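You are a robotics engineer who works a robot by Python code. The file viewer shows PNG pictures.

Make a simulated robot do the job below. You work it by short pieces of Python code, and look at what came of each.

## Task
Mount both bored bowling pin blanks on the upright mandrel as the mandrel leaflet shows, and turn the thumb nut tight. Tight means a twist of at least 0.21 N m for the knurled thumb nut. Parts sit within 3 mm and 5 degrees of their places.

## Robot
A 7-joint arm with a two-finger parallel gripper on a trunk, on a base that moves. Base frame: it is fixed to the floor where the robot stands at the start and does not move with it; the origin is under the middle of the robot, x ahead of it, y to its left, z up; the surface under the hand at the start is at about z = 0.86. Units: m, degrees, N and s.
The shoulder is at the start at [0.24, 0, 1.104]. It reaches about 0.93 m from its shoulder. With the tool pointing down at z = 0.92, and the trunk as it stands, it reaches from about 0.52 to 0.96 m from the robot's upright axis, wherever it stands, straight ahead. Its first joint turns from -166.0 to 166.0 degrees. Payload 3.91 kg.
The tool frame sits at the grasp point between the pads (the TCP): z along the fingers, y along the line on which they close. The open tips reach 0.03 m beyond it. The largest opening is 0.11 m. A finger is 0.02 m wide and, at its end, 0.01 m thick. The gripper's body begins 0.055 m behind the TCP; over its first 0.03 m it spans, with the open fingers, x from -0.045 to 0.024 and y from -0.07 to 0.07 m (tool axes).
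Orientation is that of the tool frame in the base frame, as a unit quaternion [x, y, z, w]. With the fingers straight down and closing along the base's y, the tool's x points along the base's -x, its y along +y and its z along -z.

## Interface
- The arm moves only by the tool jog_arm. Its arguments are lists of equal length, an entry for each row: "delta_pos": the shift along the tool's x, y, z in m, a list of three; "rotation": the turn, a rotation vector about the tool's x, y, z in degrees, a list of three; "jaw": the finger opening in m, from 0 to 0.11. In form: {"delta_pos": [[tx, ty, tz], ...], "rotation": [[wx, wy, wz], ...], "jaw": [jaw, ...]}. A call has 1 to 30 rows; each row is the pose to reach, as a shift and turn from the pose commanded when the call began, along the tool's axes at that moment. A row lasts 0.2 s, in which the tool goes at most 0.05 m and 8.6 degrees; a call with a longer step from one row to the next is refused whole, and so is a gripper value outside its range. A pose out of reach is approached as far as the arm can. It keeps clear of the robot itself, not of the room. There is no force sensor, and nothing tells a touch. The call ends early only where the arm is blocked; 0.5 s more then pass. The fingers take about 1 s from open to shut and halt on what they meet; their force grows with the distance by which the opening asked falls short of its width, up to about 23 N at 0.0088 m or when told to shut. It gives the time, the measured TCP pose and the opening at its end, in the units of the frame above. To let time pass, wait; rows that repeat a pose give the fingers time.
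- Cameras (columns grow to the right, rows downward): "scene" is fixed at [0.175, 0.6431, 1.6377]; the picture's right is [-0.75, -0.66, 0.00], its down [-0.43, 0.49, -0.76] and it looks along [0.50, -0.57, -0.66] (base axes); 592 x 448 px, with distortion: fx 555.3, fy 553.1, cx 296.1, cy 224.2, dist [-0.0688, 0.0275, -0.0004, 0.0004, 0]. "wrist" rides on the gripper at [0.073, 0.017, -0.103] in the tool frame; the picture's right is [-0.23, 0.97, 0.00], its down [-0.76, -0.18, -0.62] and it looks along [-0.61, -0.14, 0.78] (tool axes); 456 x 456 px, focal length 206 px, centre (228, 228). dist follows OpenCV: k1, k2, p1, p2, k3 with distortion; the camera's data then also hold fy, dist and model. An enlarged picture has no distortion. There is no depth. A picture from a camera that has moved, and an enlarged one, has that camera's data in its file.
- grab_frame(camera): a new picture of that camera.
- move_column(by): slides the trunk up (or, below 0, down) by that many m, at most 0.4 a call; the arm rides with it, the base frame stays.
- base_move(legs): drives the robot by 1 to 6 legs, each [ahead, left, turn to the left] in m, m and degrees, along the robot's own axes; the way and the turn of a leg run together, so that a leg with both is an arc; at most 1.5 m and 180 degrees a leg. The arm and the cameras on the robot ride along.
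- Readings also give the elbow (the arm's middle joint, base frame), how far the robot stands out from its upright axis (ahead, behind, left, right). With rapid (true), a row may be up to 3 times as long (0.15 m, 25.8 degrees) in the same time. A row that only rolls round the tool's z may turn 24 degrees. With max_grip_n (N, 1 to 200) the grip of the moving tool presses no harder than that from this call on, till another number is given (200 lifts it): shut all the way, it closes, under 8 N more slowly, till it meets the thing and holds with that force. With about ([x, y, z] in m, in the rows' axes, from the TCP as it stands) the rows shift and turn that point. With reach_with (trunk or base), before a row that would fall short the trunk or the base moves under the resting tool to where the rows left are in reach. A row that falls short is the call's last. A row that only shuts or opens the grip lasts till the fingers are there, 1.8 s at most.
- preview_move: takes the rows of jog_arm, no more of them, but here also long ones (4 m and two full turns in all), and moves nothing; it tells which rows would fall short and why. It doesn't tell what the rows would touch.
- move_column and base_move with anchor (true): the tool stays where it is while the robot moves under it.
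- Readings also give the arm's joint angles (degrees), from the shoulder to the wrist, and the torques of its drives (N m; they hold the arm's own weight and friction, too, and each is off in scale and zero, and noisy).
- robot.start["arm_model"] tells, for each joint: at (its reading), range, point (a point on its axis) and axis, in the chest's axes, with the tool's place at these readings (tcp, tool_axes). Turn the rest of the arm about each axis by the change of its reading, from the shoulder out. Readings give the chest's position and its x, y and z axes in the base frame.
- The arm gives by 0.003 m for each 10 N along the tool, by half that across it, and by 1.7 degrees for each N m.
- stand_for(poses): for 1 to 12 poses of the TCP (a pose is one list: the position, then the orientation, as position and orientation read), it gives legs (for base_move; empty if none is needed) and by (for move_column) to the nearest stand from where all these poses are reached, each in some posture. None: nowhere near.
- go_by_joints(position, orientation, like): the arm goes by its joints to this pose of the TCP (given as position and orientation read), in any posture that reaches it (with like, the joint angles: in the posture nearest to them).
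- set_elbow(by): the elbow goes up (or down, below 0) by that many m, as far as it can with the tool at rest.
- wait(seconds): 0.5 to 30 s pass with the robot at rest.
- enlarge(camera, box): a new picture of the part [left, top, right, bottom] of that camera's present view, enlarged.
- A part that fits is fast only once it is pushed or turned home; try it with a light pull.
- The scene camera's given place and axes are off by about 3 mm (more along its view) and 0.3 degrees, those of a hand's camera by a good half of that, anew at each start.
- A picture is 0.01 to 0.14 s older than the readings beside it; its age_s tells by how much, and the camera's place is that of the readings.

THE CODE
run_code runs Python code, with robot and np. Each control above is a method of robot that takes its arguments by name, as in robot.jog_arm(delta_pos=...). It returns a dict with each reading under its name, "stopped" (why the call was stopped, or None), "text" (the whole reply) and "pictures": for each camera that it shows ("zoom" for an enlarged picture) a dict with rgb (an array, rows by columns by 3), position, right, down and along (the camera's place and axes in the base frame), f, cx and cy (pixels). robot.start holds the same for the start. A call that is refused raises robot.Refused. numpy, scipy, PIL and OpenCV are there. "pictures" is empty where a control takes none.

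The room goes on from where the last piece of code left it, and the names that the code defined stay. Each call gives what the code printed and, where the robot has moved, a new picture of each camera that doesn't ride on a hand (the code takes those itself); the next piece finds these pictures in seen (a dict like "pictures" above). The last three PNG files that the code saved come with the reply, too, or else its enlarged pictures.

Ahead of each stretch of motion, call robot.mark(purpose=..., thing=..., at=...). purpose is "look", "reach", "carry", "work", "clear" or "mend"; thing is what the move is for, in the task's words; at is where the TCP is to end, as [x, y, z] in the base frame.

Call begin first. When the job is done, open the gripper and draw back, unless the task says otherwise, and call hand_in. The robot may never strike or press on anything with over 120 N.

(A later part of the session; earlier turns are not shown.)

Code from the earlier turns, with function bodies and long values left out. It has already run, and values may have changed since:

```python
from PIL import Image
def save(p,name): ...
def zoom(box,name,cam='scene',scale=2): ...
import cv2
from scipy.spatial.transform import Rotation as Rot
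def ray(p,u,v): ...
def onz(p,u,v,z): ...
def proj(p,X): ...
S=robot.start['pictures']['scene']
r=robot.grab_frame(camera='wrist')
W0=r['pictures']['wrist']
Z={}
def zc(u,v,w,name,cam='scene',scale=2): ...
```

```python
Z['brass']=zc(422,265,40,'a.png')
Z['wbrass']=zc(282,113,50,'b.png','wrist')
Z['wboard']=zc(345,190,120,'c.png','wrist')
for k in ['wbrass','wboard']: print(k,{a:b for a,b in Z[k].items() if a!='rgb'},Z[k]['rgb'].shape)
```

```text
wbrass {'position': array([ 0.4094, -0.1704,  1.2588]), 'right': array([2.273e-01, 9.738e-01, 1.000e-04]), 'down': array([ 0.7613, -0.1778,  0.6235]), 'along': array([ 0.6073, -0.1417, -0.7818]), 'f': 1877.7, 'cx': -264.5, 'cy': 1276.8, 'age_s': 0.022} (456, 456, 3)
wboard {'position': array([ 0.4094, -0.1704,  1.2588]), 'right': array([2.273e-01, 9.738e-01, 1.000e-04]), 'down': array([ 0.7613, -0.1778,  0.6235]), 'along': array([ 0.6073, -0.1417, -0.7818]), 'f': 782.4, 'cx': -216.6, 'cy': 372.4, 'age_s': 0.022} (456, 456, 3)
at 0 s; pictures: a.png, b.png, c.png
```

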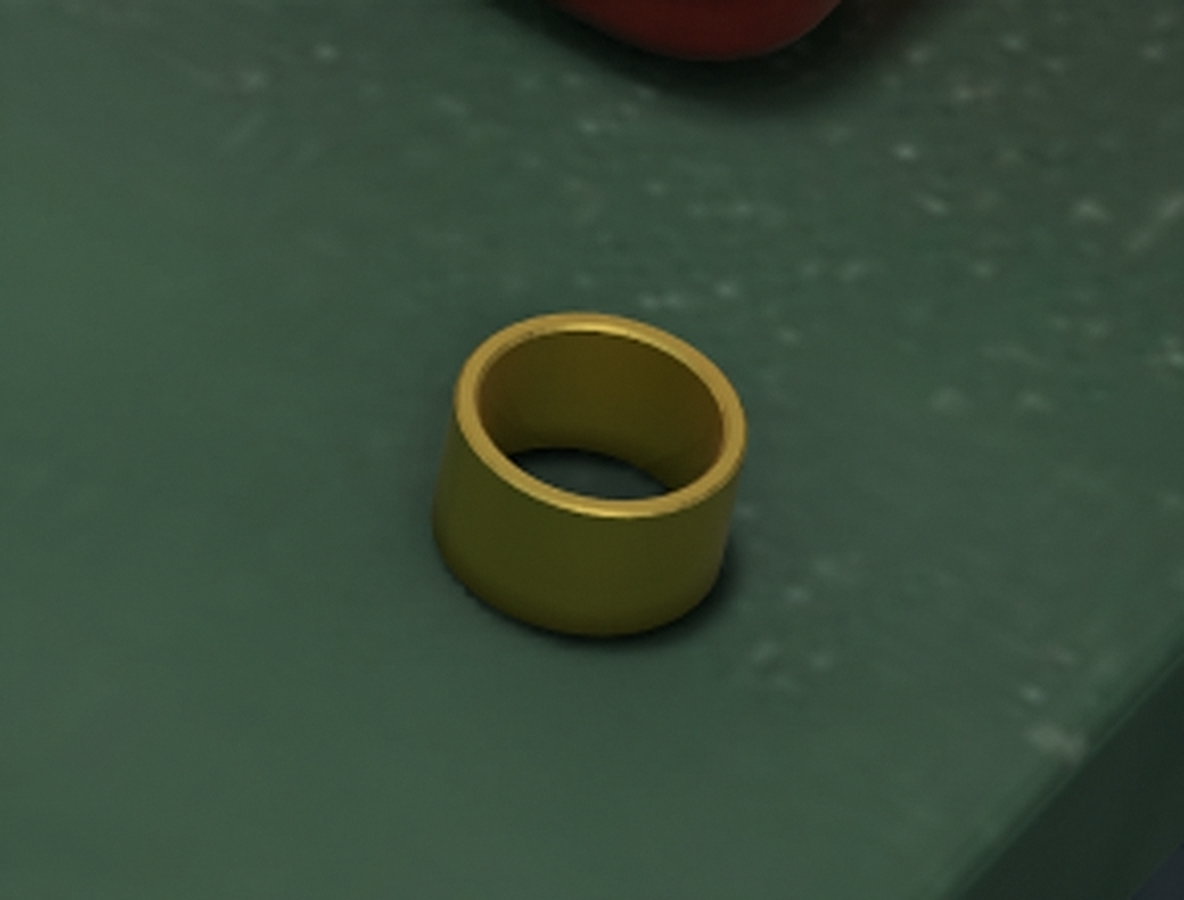

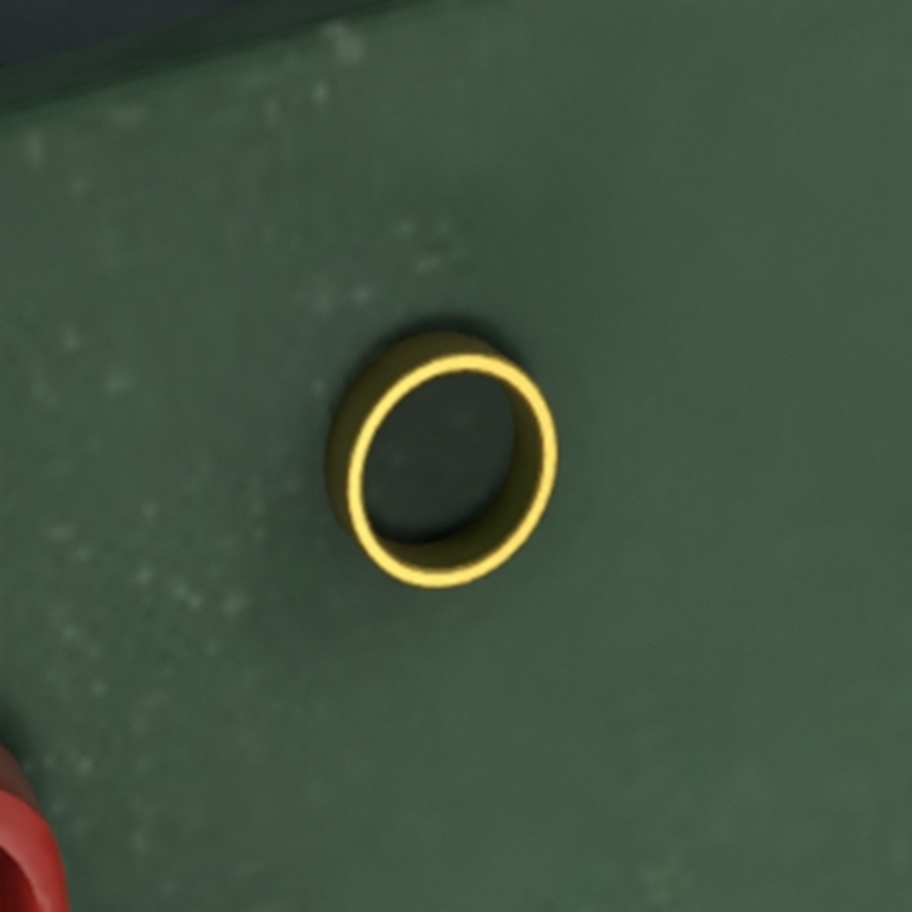

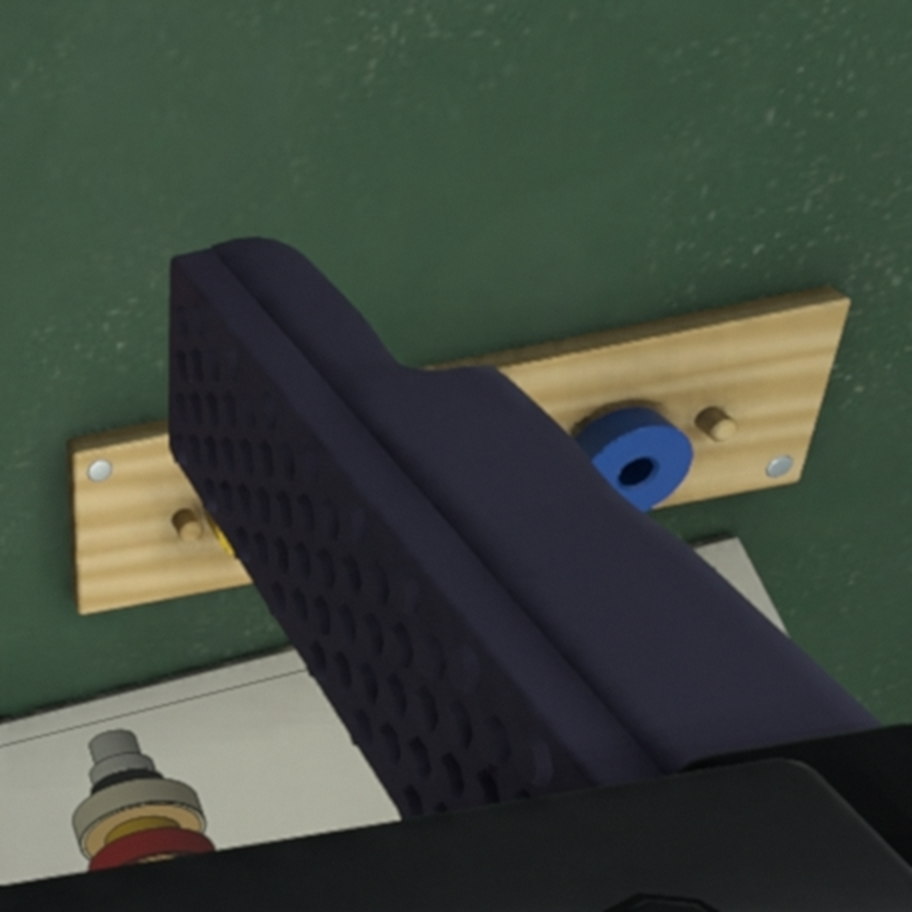

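```python
from scipy.optimize import least_squares
from scipy.ndimage import map_coordinates, gaussian_filter
def tri(obs):
    A=np.zeros((3,3));b=np.zeros(3);L=[]
    for p,u,v in obs:
        o,d=ray(p,u,v);M=np.eye(3)-np.outer(d,d);A+=M;b+=M@o;L.append((o,M))
    X=np.linalg.solve(A,b)
    return X,[round(np.linalg.norm(M@(X-o))*1000,2) for o,M in L]
print('brass top',tri([(Z['brass'],601/2,415/2),(Z['wbrass'],452.5/2,470.5/2)]))
print('blue top',tri([(Z['blue'],608/2,313/2),(Z['wboard'],636/2,471/2)]))
print('screw',tri([(Z['bush'],1123/2,220/2),(Z['wboard'],99/2,469/2)]))
print('peg top',tri([(Z['blue'],379/2,622/2),(Z['wboard'],723/2,430/2)]))
def circ(c,r,a,n=None):
    a=np.radians(a)
    if n is None: e1=np.array([1.,0,0]);e2=np.array([0,1.,0])
    else:
        n=np.array(n)/np.linalg.norm(n); e1=np.array([1.,0,0])-n*n[0]; e1/=np.linalg.norm(e1); e2=np.cross(n,e1)
    return np.array(c)+r*(np.cos(a)[:,None]*e1+np.sin(a)[:,None]*e2)
def fitpts(p,pts,z,s=2):
    P=np.array([onz(p,u/s,v/s,z)[:2] for u,v in pts])
    A=np.c_[2*P,np.ones(len(P))];x=np.linalg.lstsq(A,(P**2).sum(1),rcond=None)[0]
    r=np.sqrt(x[2]+x[0]**2+x[1]**2)
    return np.array([x[0],x[1],z]),r
# heights: top-circle vs near bottom
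def height(p,c,r,uv,s=2):
    o,d=ray(p,uv[0]/s,uv[1]/s)
    # intersect with the vertical cylinder, near side
    a=d[0]**2+d[1]**2;b=2*((o[0]-c[0])*d[0]+(o[1]-c[1])*d[1]);cc=(o[0]-c[0])**2+(o[1]-c[1])**2-r*r
    t=(-b-np.sqrt(b*b-4*a*cc))/(2*a); return (o+t*d)[2]
for n,p,pts,bot,z in [('brass',Z['brass'],[(455,400),(585,312),(747,432),(620,518)],(595,636),0.875),
  ('gtube',Z['gtube'],[(421,450),(630,270),(808,412),(598,591)],(615,709),0.875),
  ('white',Z['white'],[(262,435),(635,158),(927,375),(560,649)],(570,756),0.875),
  ('nut',Z['nut'],[(362,415),(635,228),(812,345),(545,530)],(570,628),0.878),
  ('blue',Z['blue'],[(394,322),(608,167),(823,322),(608,468)],(608,588),0.886),
  ('black',Z['bush'],[(325,548),(490,430),(657,548),(492,660)],(490,752),0.882),
  ('yellow',Z['bush'],[(539,248),(700,137),(865,248),(702,356)],(700,451),0.886)]:
    c,r=fitpts(p,pts,z); print(n,c.round(4),round(r*2000,2),'h',round((z-height(p,c,r,bot))*1000,2))
```

```text
brass top (array([ 0.49397473, -0.09726718,  0.86881474]), [np.float64(0.04), np.float64(0.04)])
blue top (array([0.67522236, 0.06370287, 0.88304594]), [np.float64(0.28), np.float64(0.28)])
screw (array([ 0.65165453, -0.07329084,  0.86683588]), [np.float64(0.25), np.float64(0.25)])
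peg top (array([0.67272767, 0.08904252, 0.87540947]), [np.float64(0.34), np.float64(0.34)])
brass [ 0.4915 -0.0914  0.875 ] 19.15 h 11.15
gtube [0.6363 0.2927 0.875 ] 22.15 h 11.23
white [0.764  0.2415 0.875 ] 46.28 h 11.16
nut [0.9381 0.2768 0.878 ] 29.33 h 9.14
blue [0.6734 0.066  0.886 ] 27.86 h 10.97
black [0.658  0.0079 0.882 ] 27.87 h 10.69
yellow [ 0.6652 -0.0293  0.886 ] 27.85 h 10.99
at 0 s; pictures: none, as the robot has not moved
```

```python
ZT=0.8575
BL=onz(S,266,268,ZT);BR=onz(S,372,169,ZT)
e=(BR-BL)/np.linalg.norm(BR-BL)
def onplane(p,u,v,P0,n):
    o,d=ray(p,u,v);return o+d*((P0-o)@n)/(d@n)
TL=onplane(S,195,129,BL,e);TR=onplane(S,324,52,BR,e)
print(BL,BR,TL,TR)
print('pegs',onz(Z['bush'],264/2,590/2,0.8755),onz(Z['blue'],379/2,622/2,0.8755),onz(Z['wboard'],190/2,531/2,0.8755))
print('black',fitpts(Z['bush'],[(325,548),(490,430),(657,548),(492,660)],0.877))
print('yellow',fitpts(Z['bush'],[(539,248),(700,137),(865,248),(702,356)],0.8825))
# mandrel: block corner & base
zb=zoom([215,290,325,395],'c.png')
p0=onz(zb,606/2,853/2,ZT);print('plate corner',p0)
def zabove(p,uv,xy,s=2):
    o,d=ray(p,uv[0]/s,uv[1]/s);t=((np.array(xy[:2])-o[:2])@d[:2])/(d[:2]@d[:2]);X=o+t*d;return X[2],np.linalg.norm(X[:2]-xy[:2])
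zp=zabove(zb,(606,826),p0)[0];print('plate top',zp)
p1=onz(zb,654/2,694/2,zp);zk=zabove(zb,(654,596),p1)[0];print('block',p1,zk)
cs=[onz(zb,u/2,v/2,zk) for u,v in [(442,445),(654,596),(843,424)]];print(cs,(cs[0]+cs[2])/2)
c,r=fitpts(Z['mand'],[(519,712),(605,779),(692,712),(545,760),(668,758)],zk);print('shank',c,r*2)
M0=c
print('collar',zabove(Z['mand'],(599,572),M0),'tip',zabove(Z['mand'],(581,101),M0),'thread start',zabove(Z['mand'],(584,178),M0))
zc_=zabove(Z['mand'],(599,572),M0)[0]
print(fitpts(Z['mand'],[(477,578),(600,672),(723,572),(520,500),(680,500)],zc_-0.0005))
print(fitpts(Z['mand'],[(559,570),(600,601),(640,570)],zc_))
print(fitpts(Z['mand'],[(549,101),(581,77),(613,101),(581,125)],zabove(Z['mand'],(581,101),M0)[0]))
zw=zoom([330,0,460,130],'b.png'); zw2=zoom([60,200,260,448],'a.png')
```

```text
[0.72476905 0.104396   0.8575    ] [ 0.76355683 -0.30967875  0.8575    ] [0.87301043 0.11828227 1.1214561 ] [ 0.9127889  -0.29569968  1.11808727]
pegs [0.67299536 0.01938915 0.8755    ] [0.67307667 0.08896351 0.8755    ] [ 0.67193724 -0.05084046  0.8755    ]
black (array([0.66122792, 0.00371986, 0.877     ]), np.float64(0.014027651245643149))
yellow (array([ 0.66748744, -0.03245259,  0.8825    ]), np.float64(0.013987643517486669))
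plate corner [0.52919404 0.29774688 0.8575    ]
plate top 0.8665310913486053
block [0.54179375 0.27041784 0.86653109] 0.8981487510284772
[array([0.59560301, 0.27137643, 0.89814875]), array([0.54128883, 0.26992224, 0.89814875]), array([0.54056973, 0.21662289, 0.89814875])] [0.56808637 0.24399966 0.89814875]
shank [0.56873588 0.24339452 0.89814875] 0.0172119916722348
collar (np.float64(0.9197402907568273), np.float64(0.00017469783766265284)) tip (np.float64(0.9894060218666866), np.float64(0.00013820239054977357)) thread start (np.float64(0.9785073658214045), np.float64(0.0001385616651746755))
(array([0.56902645, 0.24332031, 0.91924029]), np.float64(0.011964983039665445))
(array([0.56912097, 0.24315534, 0.91974029]), np.float64(0.003962873755126886))
(array([0.56883924, 0.2434859 , 0.98940602]), np.float64(0.0029392745063668113))
at 0 s; pictures: c.png, b.png, a.png
```

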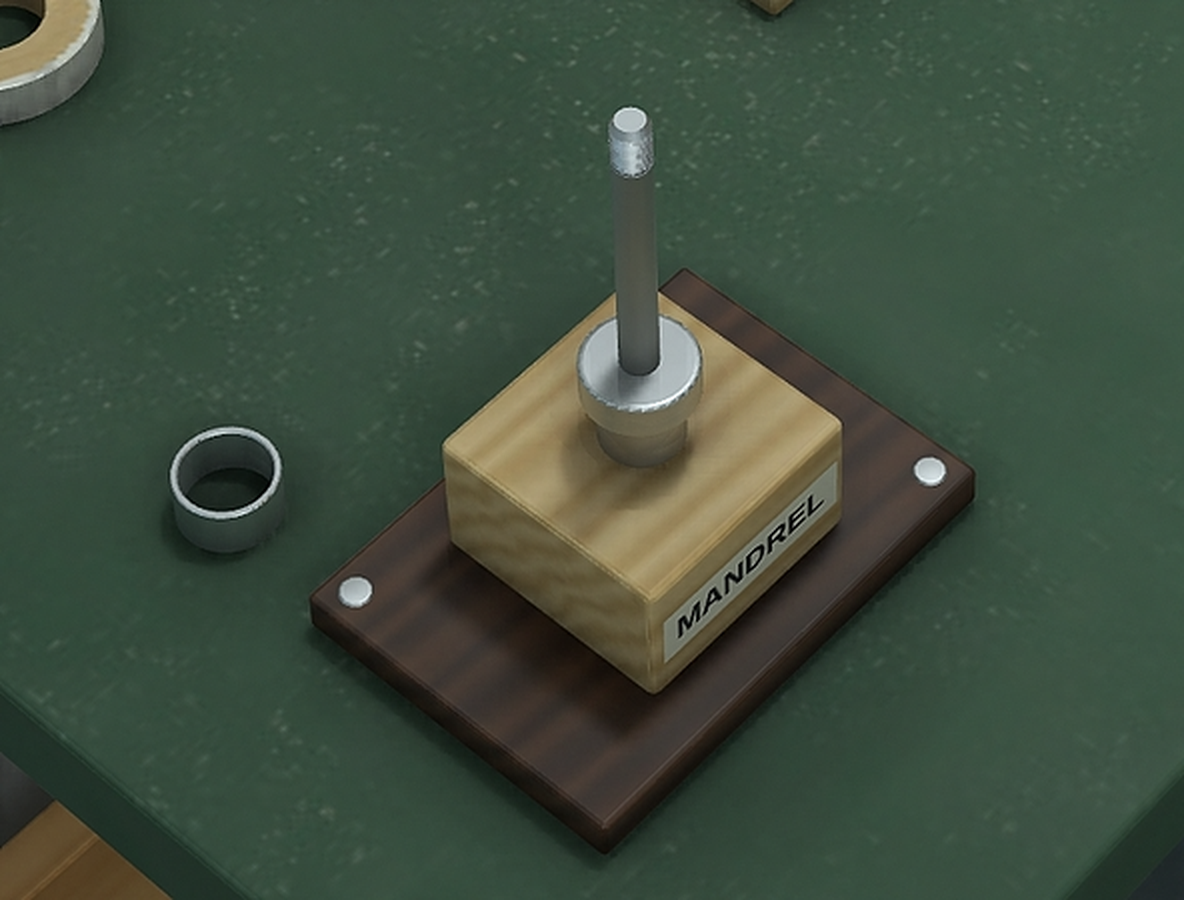

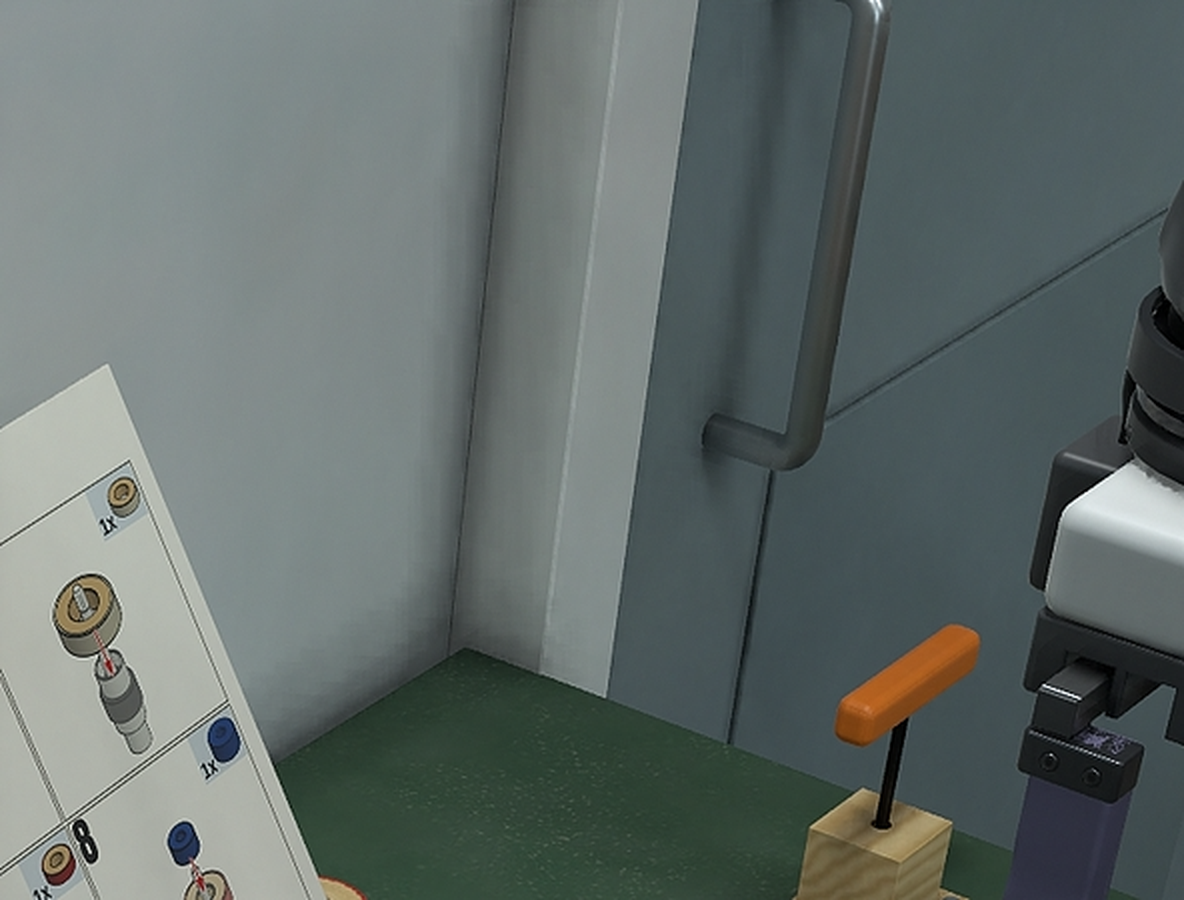

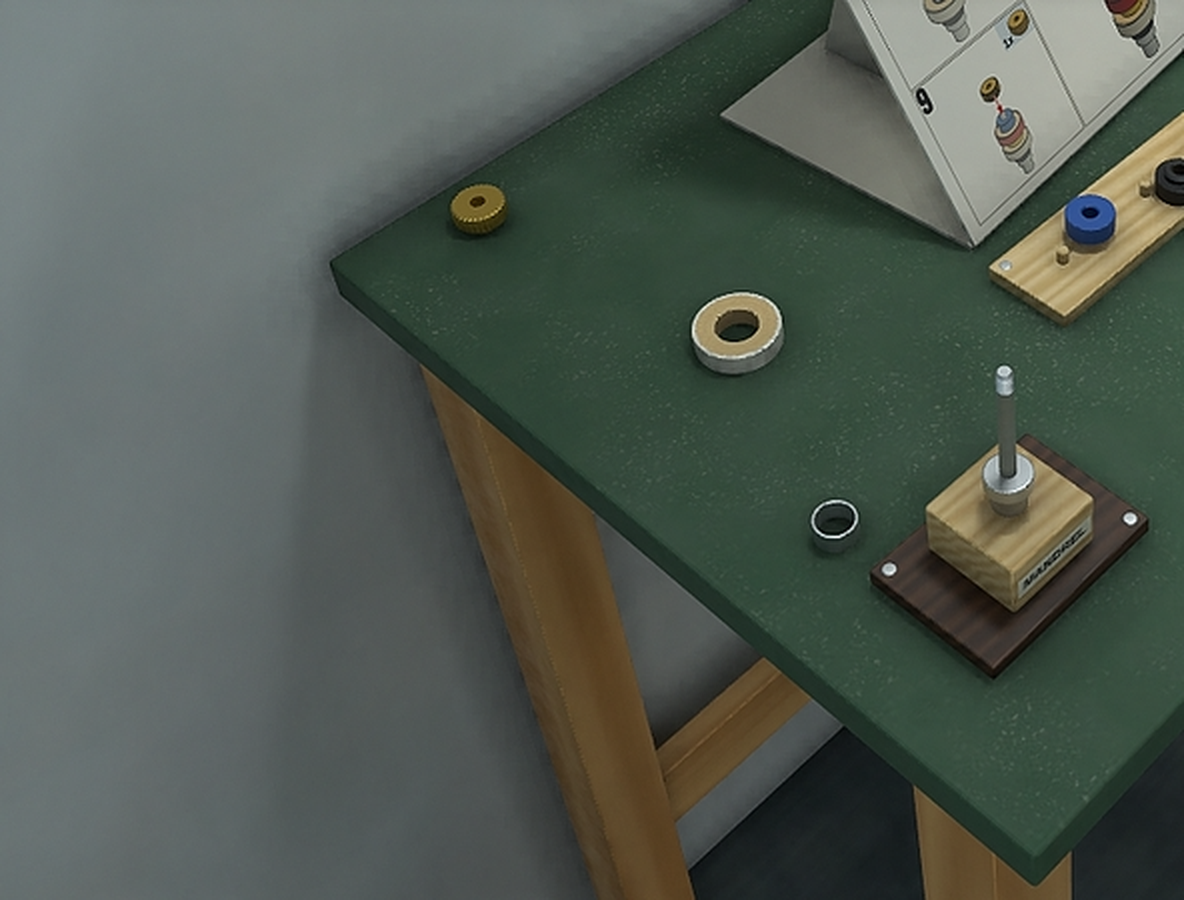

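```python
print('wall',onz(zw2,690/2,872/2,0),onz(zw2,843/2,728/2,0))
AM=robot.start['arm_model']
def Rz(yaw,tilt=None):
    R=Rot.from_euler('z',yaw,degrees=True)*Rot.from_quat([0,1,0,0])
    return R
CMD={'p':np.array(robot.start['position'],float),'R':Rz(0),'jaw':0.11}
LAST=robot.start
def rows_from(poses):
    dp=[];ro=[];jw=[]
    for p,R,j in poses:
        dp.append([float(x) for x in CMD['R'].inv().apply(np.array(p)-CMD['p'])])
        ro.append([float(x) for x in (CMD['R'].inv()*R).as_rotvec(degrees=True)])
        jw.append(float(j))
    return dict(delta_pos=dp,rotation=ro,jaw=jw)
def prev(wps):
    r=robot.preview_move(**rows_from([(p,Rz(y),0.05) for p,y in wps])); print(r['text']); return r
def fk(q,chest=np.array([0.1396,-0.0002,1.1039])):
    R=Rot.identity();t=np.zeros(3);pts=[]
    for i in range(7):
        P=np.array(AM['point'][i]);a=np.array(AM['axis'][i]);a=a/np.linalg.norm(a)
        pts.append(R.apply(P)+t+chest)
        Ri=Rot.from_rotvec(a*np.radians(q[i]-AM['at'][i]))
        t=t+R.apply(P-Ri.apply(P));R=R*Ri
    return R.apply(AM['tcp'])+t+chest, R*Rot.from_matrix(np.array(AM['tool_axes']).T), np.array(pts)
print(fk(AM['at']))
for y in (90,-90):
    print('yaw',y); r=prev([([0.661,0.004,0.96],y),([0.661,0.004,0.897],y),([0.569,0.243,1.04],0),([0.569,0.243,0.95],0)])
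print({k:v for k,v in r.items() if k!='text'})
print('brass');r=prev([([0.494,-0.097,0.96],0),([0.494,-0.097,0.889],0)])
print('red');r=prev([([0.88,-0.40,0.96],0),([0.88,-0.40,0.889],0)])
print('nut');r=prev([([0.943,0.274,0.96],0),([0.943,0.274,0.889],0)])
```

```text
wall [0.98764183 0.23135602 0.        ] [0.98850552 0.04744029 0.        ]
(array([ 0.4818, -0.1862,  1.1575]), Rotation.from_matrix(array([[-9.99999875e-01, -3.00019961e-04,  3.99984948e-04],
                            [-2.99979961e-04,  9.99999950e-01,  1.00059987e-04],
                            [-4.00014948e-04,  9.99399870e-05, -9.99999915e-01]])), array([[ 2.3960e-01, -2.0000e-04,  1.2039e+00],
       [ 2.3960e-01, -2.0000e-04,  1.1039e+00],
       [ 2.2200e-01, -1.0490e-01,  1.1234e+00],
       [ 2.0810e-01, -3.4980e-01,  1.1915e+00],
       [ 3.0280e-01, -3.1690e-01,  1.2583e+00],
       [ 4.8170e-01, -1.8620e-01,  1.3625e+00],
       [ 4.8170e-01, -1.8620e-01,  1.2925e+00]]))
yaw 90
would fall short: row 1, 2, 3 (row 1: joint 6, 7 at its end (1 is at the shoulder); short by 0.144 m and 40.0 degrees; another posture of the arm reaches the last pose; with reach_with the robot looks for a place from which the rows are in reach)
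yaw -90
every row is in reach
{'stopped': None, 'every row is in reach': '', 'pictures': {}}
brass
would fall short: row 2 (row 2: joint 4 at its end (1 is at the shoulder); short by 0.036 m and 0.0 degrees; the last pose is in reach with the trunk moved by -0.05 m; with reach_with the robot looks for a place from which the rows are in reach)
red
would fall short: row 1, 2 (row 1: joint 7 at its end (1 is at the shoulder); short by 0.183 m and 0.0 degrees; no clear posture reaches the last pose from here; it does with the base 0.1 m ahead and 0.0 to the left; it does with the tool turned by [0.0, -30.0, 0.0] degrees about the base axes; with reach_with the robot looks for a place from which the rows are in reach)
nut
would fall short: row 1, 2 (row 1: the arm is stretched; short by 0.038 m and 0.0 degrees; no clear posture reaches the last pose from here; it does with the base 0.1 m ahead and 0.0 to the left; it does with the tool turned by [21.0, -21.0, 0.0] degrees about the base axes; with reach_with the robot looks for a place from which the rows are in reach)
at 0 s; pictures: scene
```

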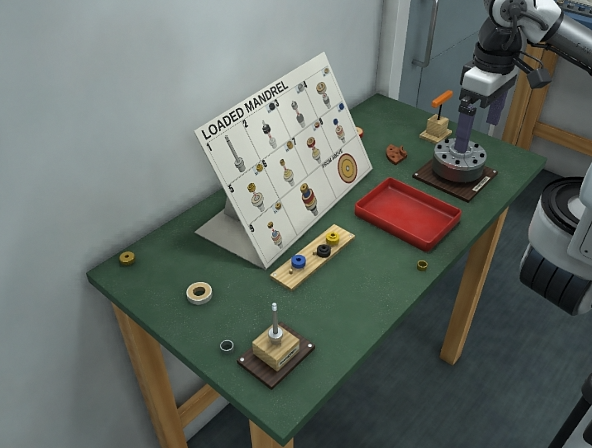

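```python
from scipy.spatial.transform import Slerp
LOG=[]
def plan(wps,blend=0.03,vmax=0.22,wmax=40.,acc=0.5):
    # wps: list of dict(p,R,jaw,v) ; v = speed limit on the segment leading to that waypoint
    P=[CMD['p']]+[np.array(w['p'],float) for w in wps]
    Rs=[CMD['R']];J=[CMD['jaw']]
    for w in wps:
        Rs.append(w.get('R',Rs[-1]));J.append(w.get('jaw',J[-1]))
    V=[w.get('v',vmax) for w in wps]
    n=len(wps);L=[np.linalg.norm(P[i+1]-P[i]) for i in range(n)]
    def lin(s):
        i=min(int(s),n-1);return P[i]+(P[i+1]-P[i])*(s-i)
    ss=np.linspace(0,n,200*n+1);pts=np.array([lin(s) for s in ss])
    for i in range(1,n):
        b=wps[i-1].get('b',blend)
        if b<=0 or min(L[i-1],L[i])<1e-6: continue
        a0=min(b/L[i-1],0.5);a1=min(b/L[i],0.5)
        A=lin(i-a0);B=lin(i+a1)
        for k,s in enumerate(ss):
            if i-a0<s<i+a1:
                t=0.5*(s-(i-a0))/a0 if s<i else 0.5+0.5*(s-i)/a1
                pts[k]=(1-t)**2*A+2*t*(1-t)*P[i]+t*t*B
    sl=Slerp(np.arange(n+1),Rot.concatenate(Rs));RR=sl(ss)
    dth=np.degrees((RR[:-1].inv()*RR[1:]).magnitude());dp=np.linalg.norm(np.diff(pts,axis=0),axis=1)
    ds=np.maximum(np.maximum(dp,dth/wmax*vmax),1e-7)
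    vl=np.array([V[min(int(s),n-1)] for s in (ss[:-1]+ss[1:])/2])
    vl=np.minimum(vmax,vl*ds/np.maximum(dp,1e-9))
    v=np.r_[0,np.minimum(vl[:-1],vl[1:]),0]
    for k in range(1,len(v)): v[k]=min(v[k],np.sqrt(v[k-1]**2+2*acc*ds[k-1]))
    for k in range(len(v)-2,-1,-1): v[k]=min(v[k],np.sqrt(v[k+1]**2+2*acc*ds[k]))
    T=np.r_[0,np.cumsum(2*ds/(v[:-1]+v[1:]))]
    N=max(1,int(np.ceil(T[-1]/0.2)));st=np.interp(np.arange(1,N+1)/N*T[-1],T,ss);st[-1]=n
    return [(np.array([np.interp(s,ss,pts[:,k]) for k in range(3)]),sl(s),float(np.interp(s,np.arange(n+1),J))) for s in st]
def show(r):
    R=Rot.from_quat(r['orientation']);er=(R*CMD['R'].inv()).as_rotvec(degrees=True)
    print('t',r['clock'],'pos',r['position'],'err mm',((np.array(r['position'])-CMD['p'])*1000).round(1),'rot err',er.round(2),'gap',r['finger_gap'],'stopped',r['stopped'])
    print('  q',r['joint angles'],'tau',r['joint torques'],'elbow',r['elbow'],'chest',r['chest position'])
def run(poses,check=True,**kw):
    global LAST
    for i in range(0,len(poses),30):
        ch=poses[i:i+30];rows=rows_from(ch)
        if check and 'reach_with' not in kw:
            pr=robot.preview_move(**rows)
            if 'every row is in reach' not in pr['text']: raise RuntimeError(pr['text'])
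        r=robot.jog_arm(**rows,**kw);LAST=r;LOG.append(r['text'])
        CMD['p'],CMD['R'],CMD['jaw']=np.array(ch[-1][0]),ch[-1][1],ch[-1][2]
        show(r)
        if r['stopped'] or 'short' in r['text']:
            print(r['text']);raise RuntimeError('stopped')
    return r
def go(wps,**kw):
    pk={k:kw.pop(k) for k in ('blend','vmax','wmax','acc') if k in kw}
    return run(plan(wps,**pk),**kw)
def wshot(name='w.png'):
    p=robot.grab_frame(camera='wrist')['pictures']['wrist']
    Image.fromarray(p['rgb']).resize((912,912),Image.LANCZOS).save(name);return p
def zat(X,w,name,cam='wrist',scale=2):
    p=robot.grab_frame(camera=cam)['pictures'][cam];u,v=proj(p,X)[0]
    H,Wd=p['rgb'].shape[:2];h=w*H/Wd
    u=np.clip(u,w/2,Wd-w/2);v=np.clip(v,h/2+1,H-h/2-1)
    z=zc(u,v,w,name,cam,scale);z['tcp']=np.array(LAST['position']);z['quat']=np.array(LAST['orientation']);z['cmd']=(CMD['p'].copy(),CMD['R']);return z
robot.mark(purpose='reach',thing='black bushing',at=[0.661,0.004,0.898])
r=go([dict(p=[0.655,-0.002,0.99],R=Rz(-108),jaw=0.05),dict(p=[0.661,0.004,0.94])])
print(r['text'])
W1=wshot()
Z['w1black']=zat([0.661,0.004,0.877],76,'a.png')
print(W1['position'],Rot.from_quat(r['orientation']).inv().apply(W1['position']-np.array(r['position'])))
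```

```text
t 3.8 pos [0.6595, 0.0046, 0.9394] err mm [-1.5  0.6 -0.6] rot err [-0.13  0.19  0.18] gap 0.0502 stopped None
  q [59.6, 106.8, -93.1, 119.7, -76.7, 79.3, -13.7] tau [0.72, 13.92, 8.16, -1.99, -0.06, -0.17, 0.17] elbow [0.4463, -0.2804, 1.2049] chest [0.1403, 0.0018, 1.1031]
clock: 3.8
position: [0.6595, 0.0046, 0.9394]
orientation: [0.808, 0.589, -0.002, 0.0]
finger_gap: 0.0502
joint angles: [59.6, 106.8, -93.1, 119.7, -76.7, 79.3, -13.7]
joint torques: [0.72, 13.92, 8.16, -1.99, -0.06, -0.17, 0.17]
elbow: [0.4463, -0.2804, 1.2049]
joints allow a turn about the tool's z of: [190.0, -160.0]
trunk travel left (down, up): [-0.619, 0.064]
robot x, y, heading: [0.002, -0.0012, -0.0]
stands out: [0.723, 0.34, 0.34, 0.354]
chest position: [0.1403, 0.0018, 1.1031]
chest axes: [[1.0, 0.0, 0.0], [0.0, 1.0, 0.0], [0.0, 0.0, 1.0]]
[0.6978 0.0667 1.0438] [ 0.07050319  0.01721322 -0.10466931]
at 4 s; pictures: scene, w.png, a.png
```

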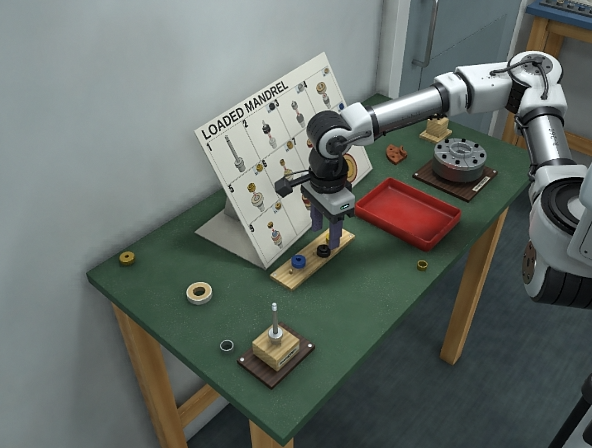

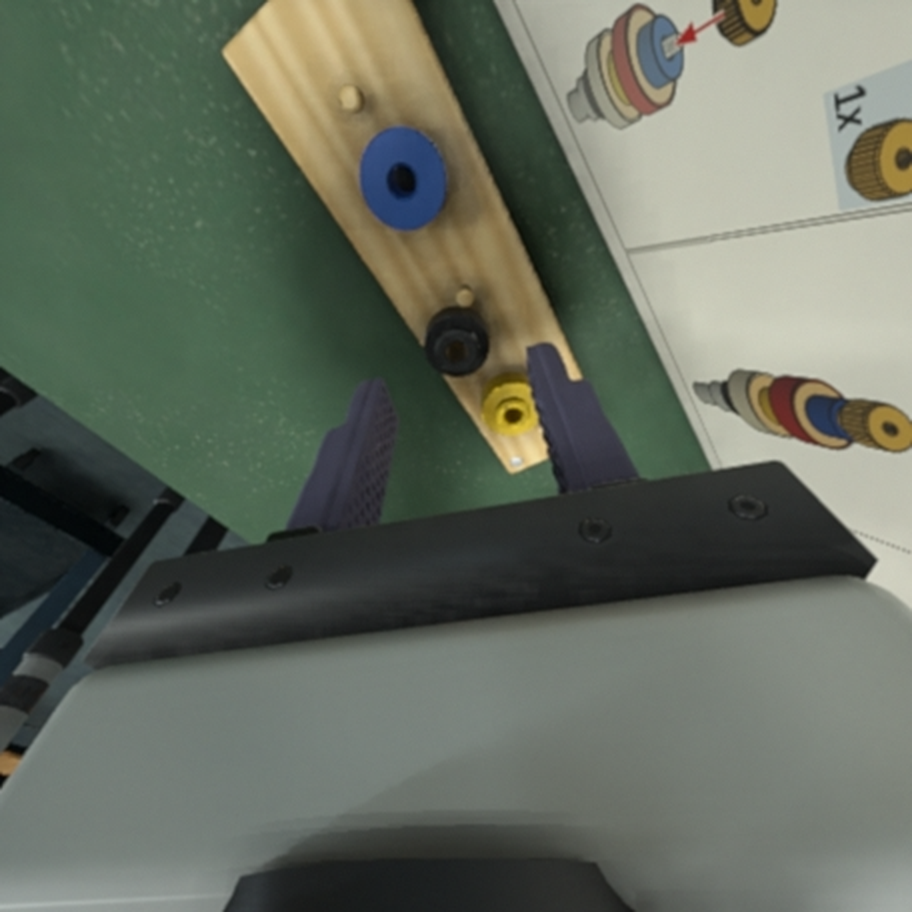

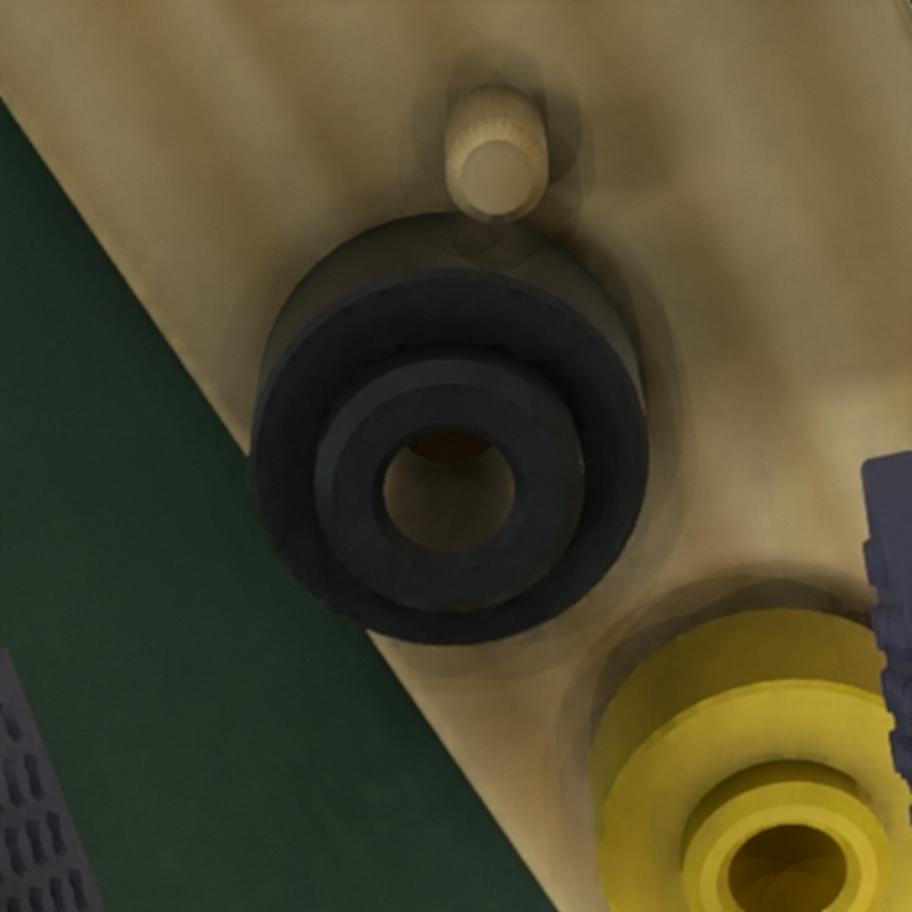

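```python
Rc0=np.array([W0['right'],W0['down'],W0['along']]).T
Rc1=np.array([W1['right'],W1['down'],W1['along']]).T
print((Rz(0).inv().as_matrix()@Rc0).T.round(4));print((Rz(-108).inv().as_matrix()@Rc1).T.round(4))
print((Rot.from_quat(r['orientation']).inv().as_matrix()@Rc1).T.round(4))
Z['w1fL']=zc(185,205,50,'a.png','wrist')
Z['w1fR']=zc(272,187,50,'b.png','wrist')
Z['s1f']=zat([0.661,0.004,0.915],70,'c.png','scene')
```

```text
[[-2.273e-01  9.738e-01 -1.000e-04]
 [-7.613e-01 -1.778e-01 -6.235e-01]
 [-6.073e-01 -1.417e-01  7.818e-01]]
[[-0.2253  0.9743 -0.001 ]
 [-0.761  -0.1766 -0.6242]
 [-0.6083 -0.1399  0.7812]]
[[-0.2283  0.9736 -0.0026]
 [-0.7625 -0.1804 -0.6213]
 [-0.6053 -0.14    0.7835]]
at 4 s; pictures: a.png, b.png, c.png
```

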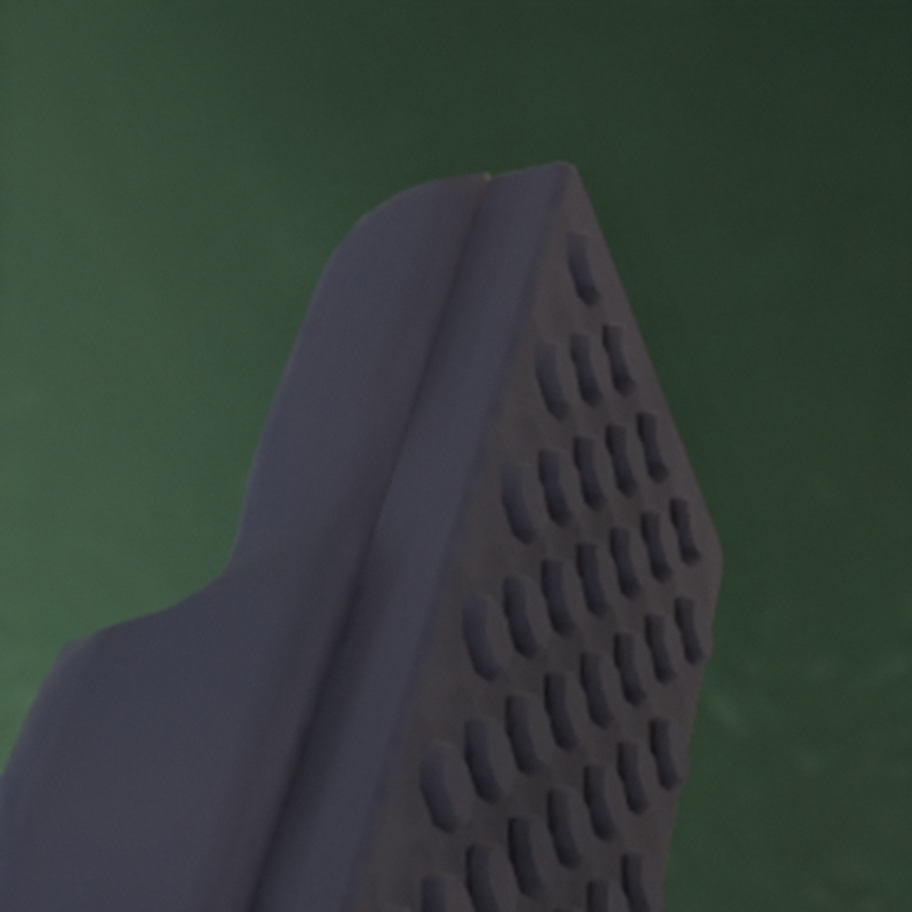

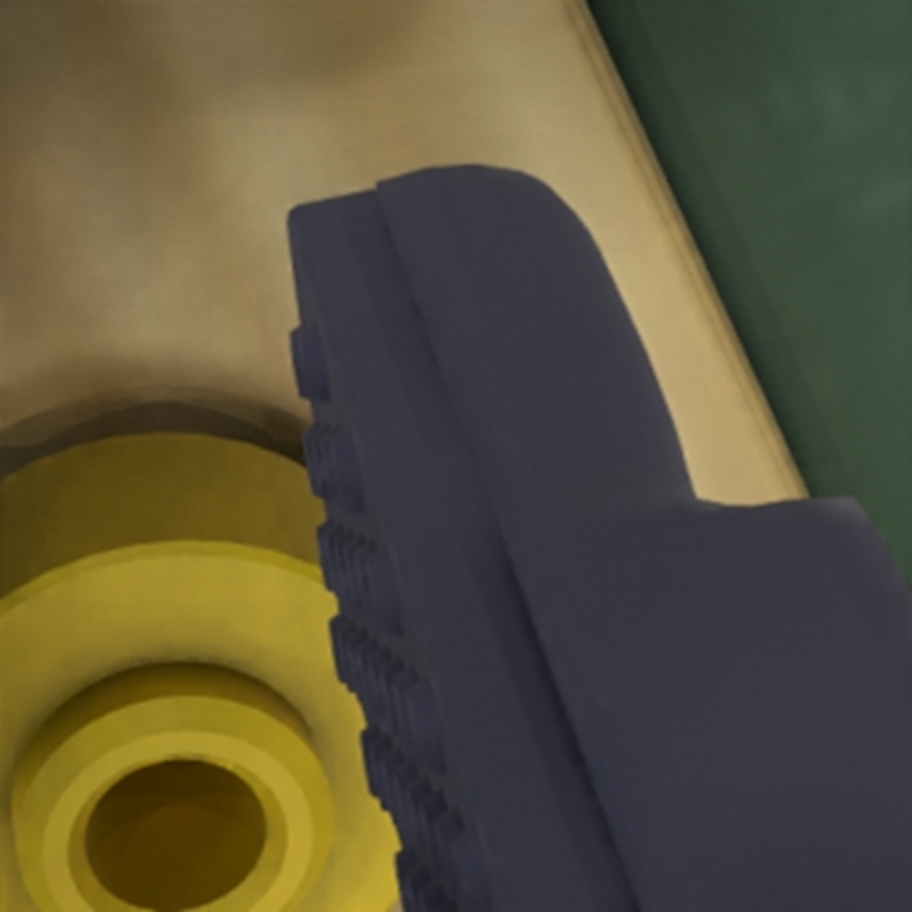

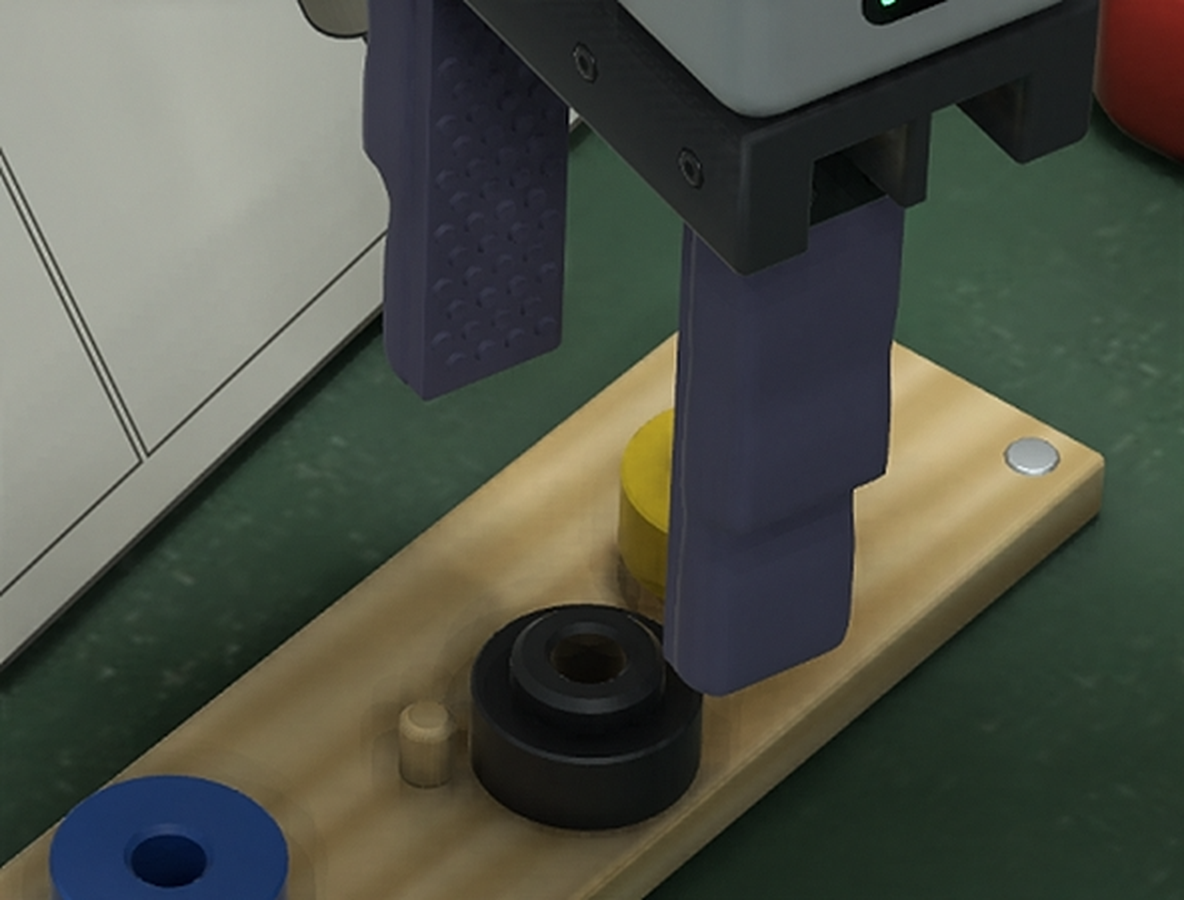

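```python
RCT=(Rz(0).inv().as_matrix()@Rc0)  # columns: camera axes in tool frame
def tray(p,u,v,s=2):
    return RCT@np.array([(u/s-p['cx'])/p['f'],(v/s-p['cy'])/p['f'],1])
a=tray(Z['w1fL'],576,161);b=tray(Z['w1fR'],287,207);c=tray(Z['w1fL'],723,556)
print(a/a[2],b/b[2],c/c[2])
for gap in (0.050,0.051):
    D=gap/(b[1]/b[2]-a[1]/a[2]);print(gap,D,a/a[2]*D,b/b[2]*D,c/c[2]*D)
print('finger corner',tri([(Z['s1f'],427/2,401/2),(Z['w1fR'],287/2,207/2)]))
print('peg',tri([(Z['bush'],264/2,589/2),(Z['w1black'],496/2,176/2)]))
print('black bore',tri([(Z['bush'],493/2,508/2),(Z['w1black'],449/2,492/2)]))
print('yellow bore',tri([(Z['bush'],704/2,209/2),(Z['w1fR'],176/2,835/2)]))
def edgepts(p,X,N,w,sig=1.0,pol=None):
    img=p.get('_g')
    if img is None:
        img=np.stack([gaussian_filter(np.sqrt(p['rgb'][...,k].astype(float)+4),sig) for k in range(3)],-1);p['_g']=img
    ts=np.arange(-w-1,w+1.01,0.25)
    U=X[:,None,:]+ts[None,:,None]*N[:,None,:]-0.5
    pr=np.stack([map_coordinates(img[...,k],[U[...,1],U[...,0]],order=3,mode='nearest') for k in range(3)],-1)
    g=(pr[:,8:]-pr[:,:-8])/2;tt=ts[4:-4]
    m=np.linalg.norm(g,axis=-1) if pol is None else np.maximum(pol*g.sum(-1)/np.sqrt(3),0)
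    k=m.argmax(1);ok=(k>0)&(k<len(tt)-1)
    H,Wd=img.shape[:2];ok&=(X[:,0]>w)&(X[:,0]<Wd-w)&(X[:,1]>w)&(X[:,1]<H-w)
    return X+tt[k][:,None]*N,m.max(1),ok
def cedge(p,c,r,a0=0,a1=360,w=3,pol=None,n=None,thr=0.08,rel=True,step=2):
    # angles relative to the direction towards the camera (0 = nearest point)
    az=np.degrees(np.arctan2(p['position'][1]-c[1],p['position'][0]-c[0])) if rel else 0
    rngs=[(a0,a1)] if np.isscalar(a0) else a0
    a=np.concatenate([np.arange(x,y,step) for x,y in rngs])+az
    X=proj(p,circ(c,r,a,n));T=proj(p,circ(c,r,a+0.5,n))-X;N=np.c_[T[:,1],-T[:,0]];N/=np.linalg.norm(N,axis=1)[:,None]
    sg=np.sign(((X-proj(p,c))*N).sum(1));N*=sg[:,None]
    E,m,ok=edgepts(p,X,N,w,pol=pol);ok&=m>thr
    return E[ok]
def backz(p,E,z):
    d=((E[:,0]-p['cx'])/p['f'])[:,None]*p['right']+((E[:,1]-p['cy'])/p['f'])[:,None]*p['down']+p['along']
    return p['position']+d*((z-p['position'][2])/d[:,2])[:,None]
def fitc(p,c,r,rng=[(0,360)],ws=(6,3,2),pol=None,fix='z',thr=0.08):
    # fix='z': x,y,r free ; 'r': x,y,z free ; 'zr': x,y free
    c=np.array(c,float)
    for w in ws:
        E=cedge(p,c,r,rng,w=w,pol=pol,thr=thr)
        def res(v):
            z=v[2] if fix=='r' else c[2];rr=v[2] if fix=='z' else r
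            return (np.linalg.norm(backz(p,E,z)[:,:2]-v[:2],axis=1)-rr)*1000
        v0=[c[0],c[1],r if fix=='z' else c[2]]
        s=least_squares(res,v0[:2] if fix=='zr' else v0,loss='cauchy',f_scale=0.06,x_scale=1e-3)
        c=np.array([s.x[0],s.x[1],s.x[2] if fix=='r' else c[2]]);r=s.x[2] if fix=='z' else r
    p.setdefault('_ov',[]).append((c,r,E))
    return c,r,float(np.median(abs(s.fun))),len(E)
def ov(p,name,extra=[],s=2,gam=0.7):
    im=(255*(p['rgb']/255.)**gam).astype(np.uint8);im=cv2.resize(im,None,fx=s,fy=s,interpolation=cv2.INTER_CUBIC)
    for c,r,E in p.get('_ov',[]):
        for u,v in proj(p,circ(c,r,np.arange(0,360,6.))): cv2.circle(im,(int(u*s),int(v*s)),1,(0,255,255),-1)
        for u,v in E: im[int(v*s),int(u*s)]=(255,0,0)
    for c,r in extra:
        for u,v in proj(p,circ(c,r,np.arange(0,360,6.))): cv2.circle(im,(int(u*s),int(v*s)),1,(255,0,255),-1)
    p['_ov']=[];Image.fromarray(im).save(name)
def pf(n,f): print(n,(f[0]*1000).round(2),'D',round(f[1]*2000,2),'res',round(f[2],3),f[3])
p=Z['w1black']
c,rr=fitpts(p,[(250,460),(450,270),(649,460),(450,645)],0.877);print(c,rr)
pf('outer',fitc(p,c,rr,[(75,285)]))
c,rr=fitpts(p,[(383,492),(449,431),(515,492),(449,553)],0.8805);print(c,rr)
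pf('bore',fitc(p,c,rr))
ov(p,'a.png')
```

```text
[-0.46889503 -0.31111892  1.        ] [-0.46826382  0.07367447  1.        ] [-0.61229916 -0.31230226  1.        ]
0.05 0.12993986105041735 [-0.06092815 -0.04042675  0.12993986] [-0.06084614  0.00957325  0.12993986] [-0.07956207 -0.04058051  0.12993986]
0.051 0.1325386582714257 [-0.06214672 -0.04123528  0.13253866] [-0.06206306  0.00976472  0.13253866] [-0.08115331 -0.04139212  0.13253866]
finger corner (array([0.68783083, 0.00223455, 0.90585019]), [np.float64(0.32), np.float64(0.32)])
peg (array([0.67320307, 0.01869513, 0.87514979]), [np.float64(0.3), np.float64(0.3)])
black bore (array([0.6605685 , 0.00385611, 0.88200549]), [np.float64(0.48), np.float64(0.48)])
yellow bore (array([ 0.66775177, -0.03361114,  0.88643916]), [np.float64(0.7), np.float64(0.7)])
[0.66017874 0.00305906 0.877     ] 0.014182039768326384
outer [660.2    3.11 877.  ] D 28.5 res 0.032 95
[0.6599366  0.00274229 0.8805    ] 0.004610931674325288
bore [659.98   2.79 880.5 ] D 9.17 res 0.037 180
at 4 s; pictures: a.png
```

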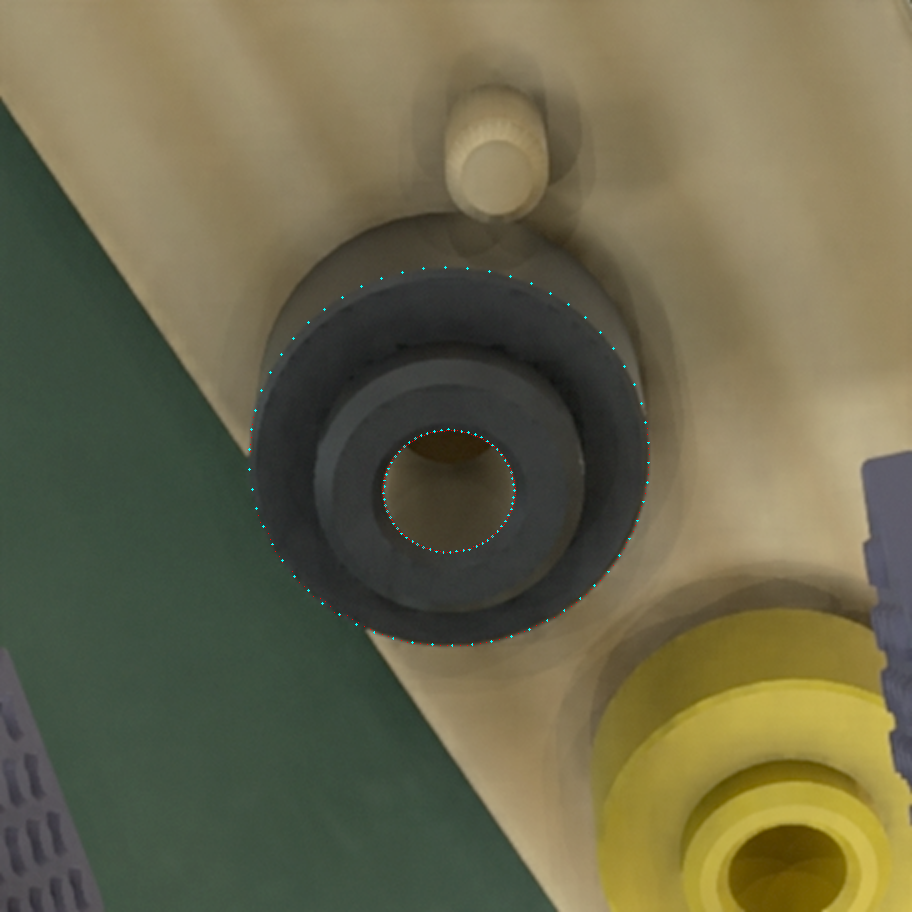

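```python
def grip(n=15,**kw):
    return run([(CMD['p'].copy(),CMD['R'],0.0)],check=False,max_grip_n=n,**kw)
tgt=CMD['p']+CMD['R'].apply([0.0007,-0.0001,0.041])
ps=plan([dict(p=tgt,jaw=0.042,v=0.07)])
ps.append((tgt,CMD['R'],0.0))
r=run(ps,max_grip_n=15)
Z['w2black']=zat([0.661,0.004,0.877],76,'a.png')
Z['s2f']=zat([0.661,0.004,0.877],70,'c.png','scene')
print(Z['w2black']['position'])
```

```text
t 6.2 pos [0.6608, 0.0046, 0.8998] err mm [-0.3 -0.1  0.8] rot err [0.   0.   0.18] gap 0.0269 stopped None
  q [58.5, 104.1, -98.0, 120.1, -81.6, 76.3, -12.4] tau [0.38, 13.16, 6.78, -2.02, 0.08, -0.17, 0.15] elbow [0.4536, -0.2792, 1.1869] chest [0.1402, 0.0017, 1.1031]
[0.6971 0.0683 1.0018]
at 6 s; pictures: scene, a.png, c.png
```

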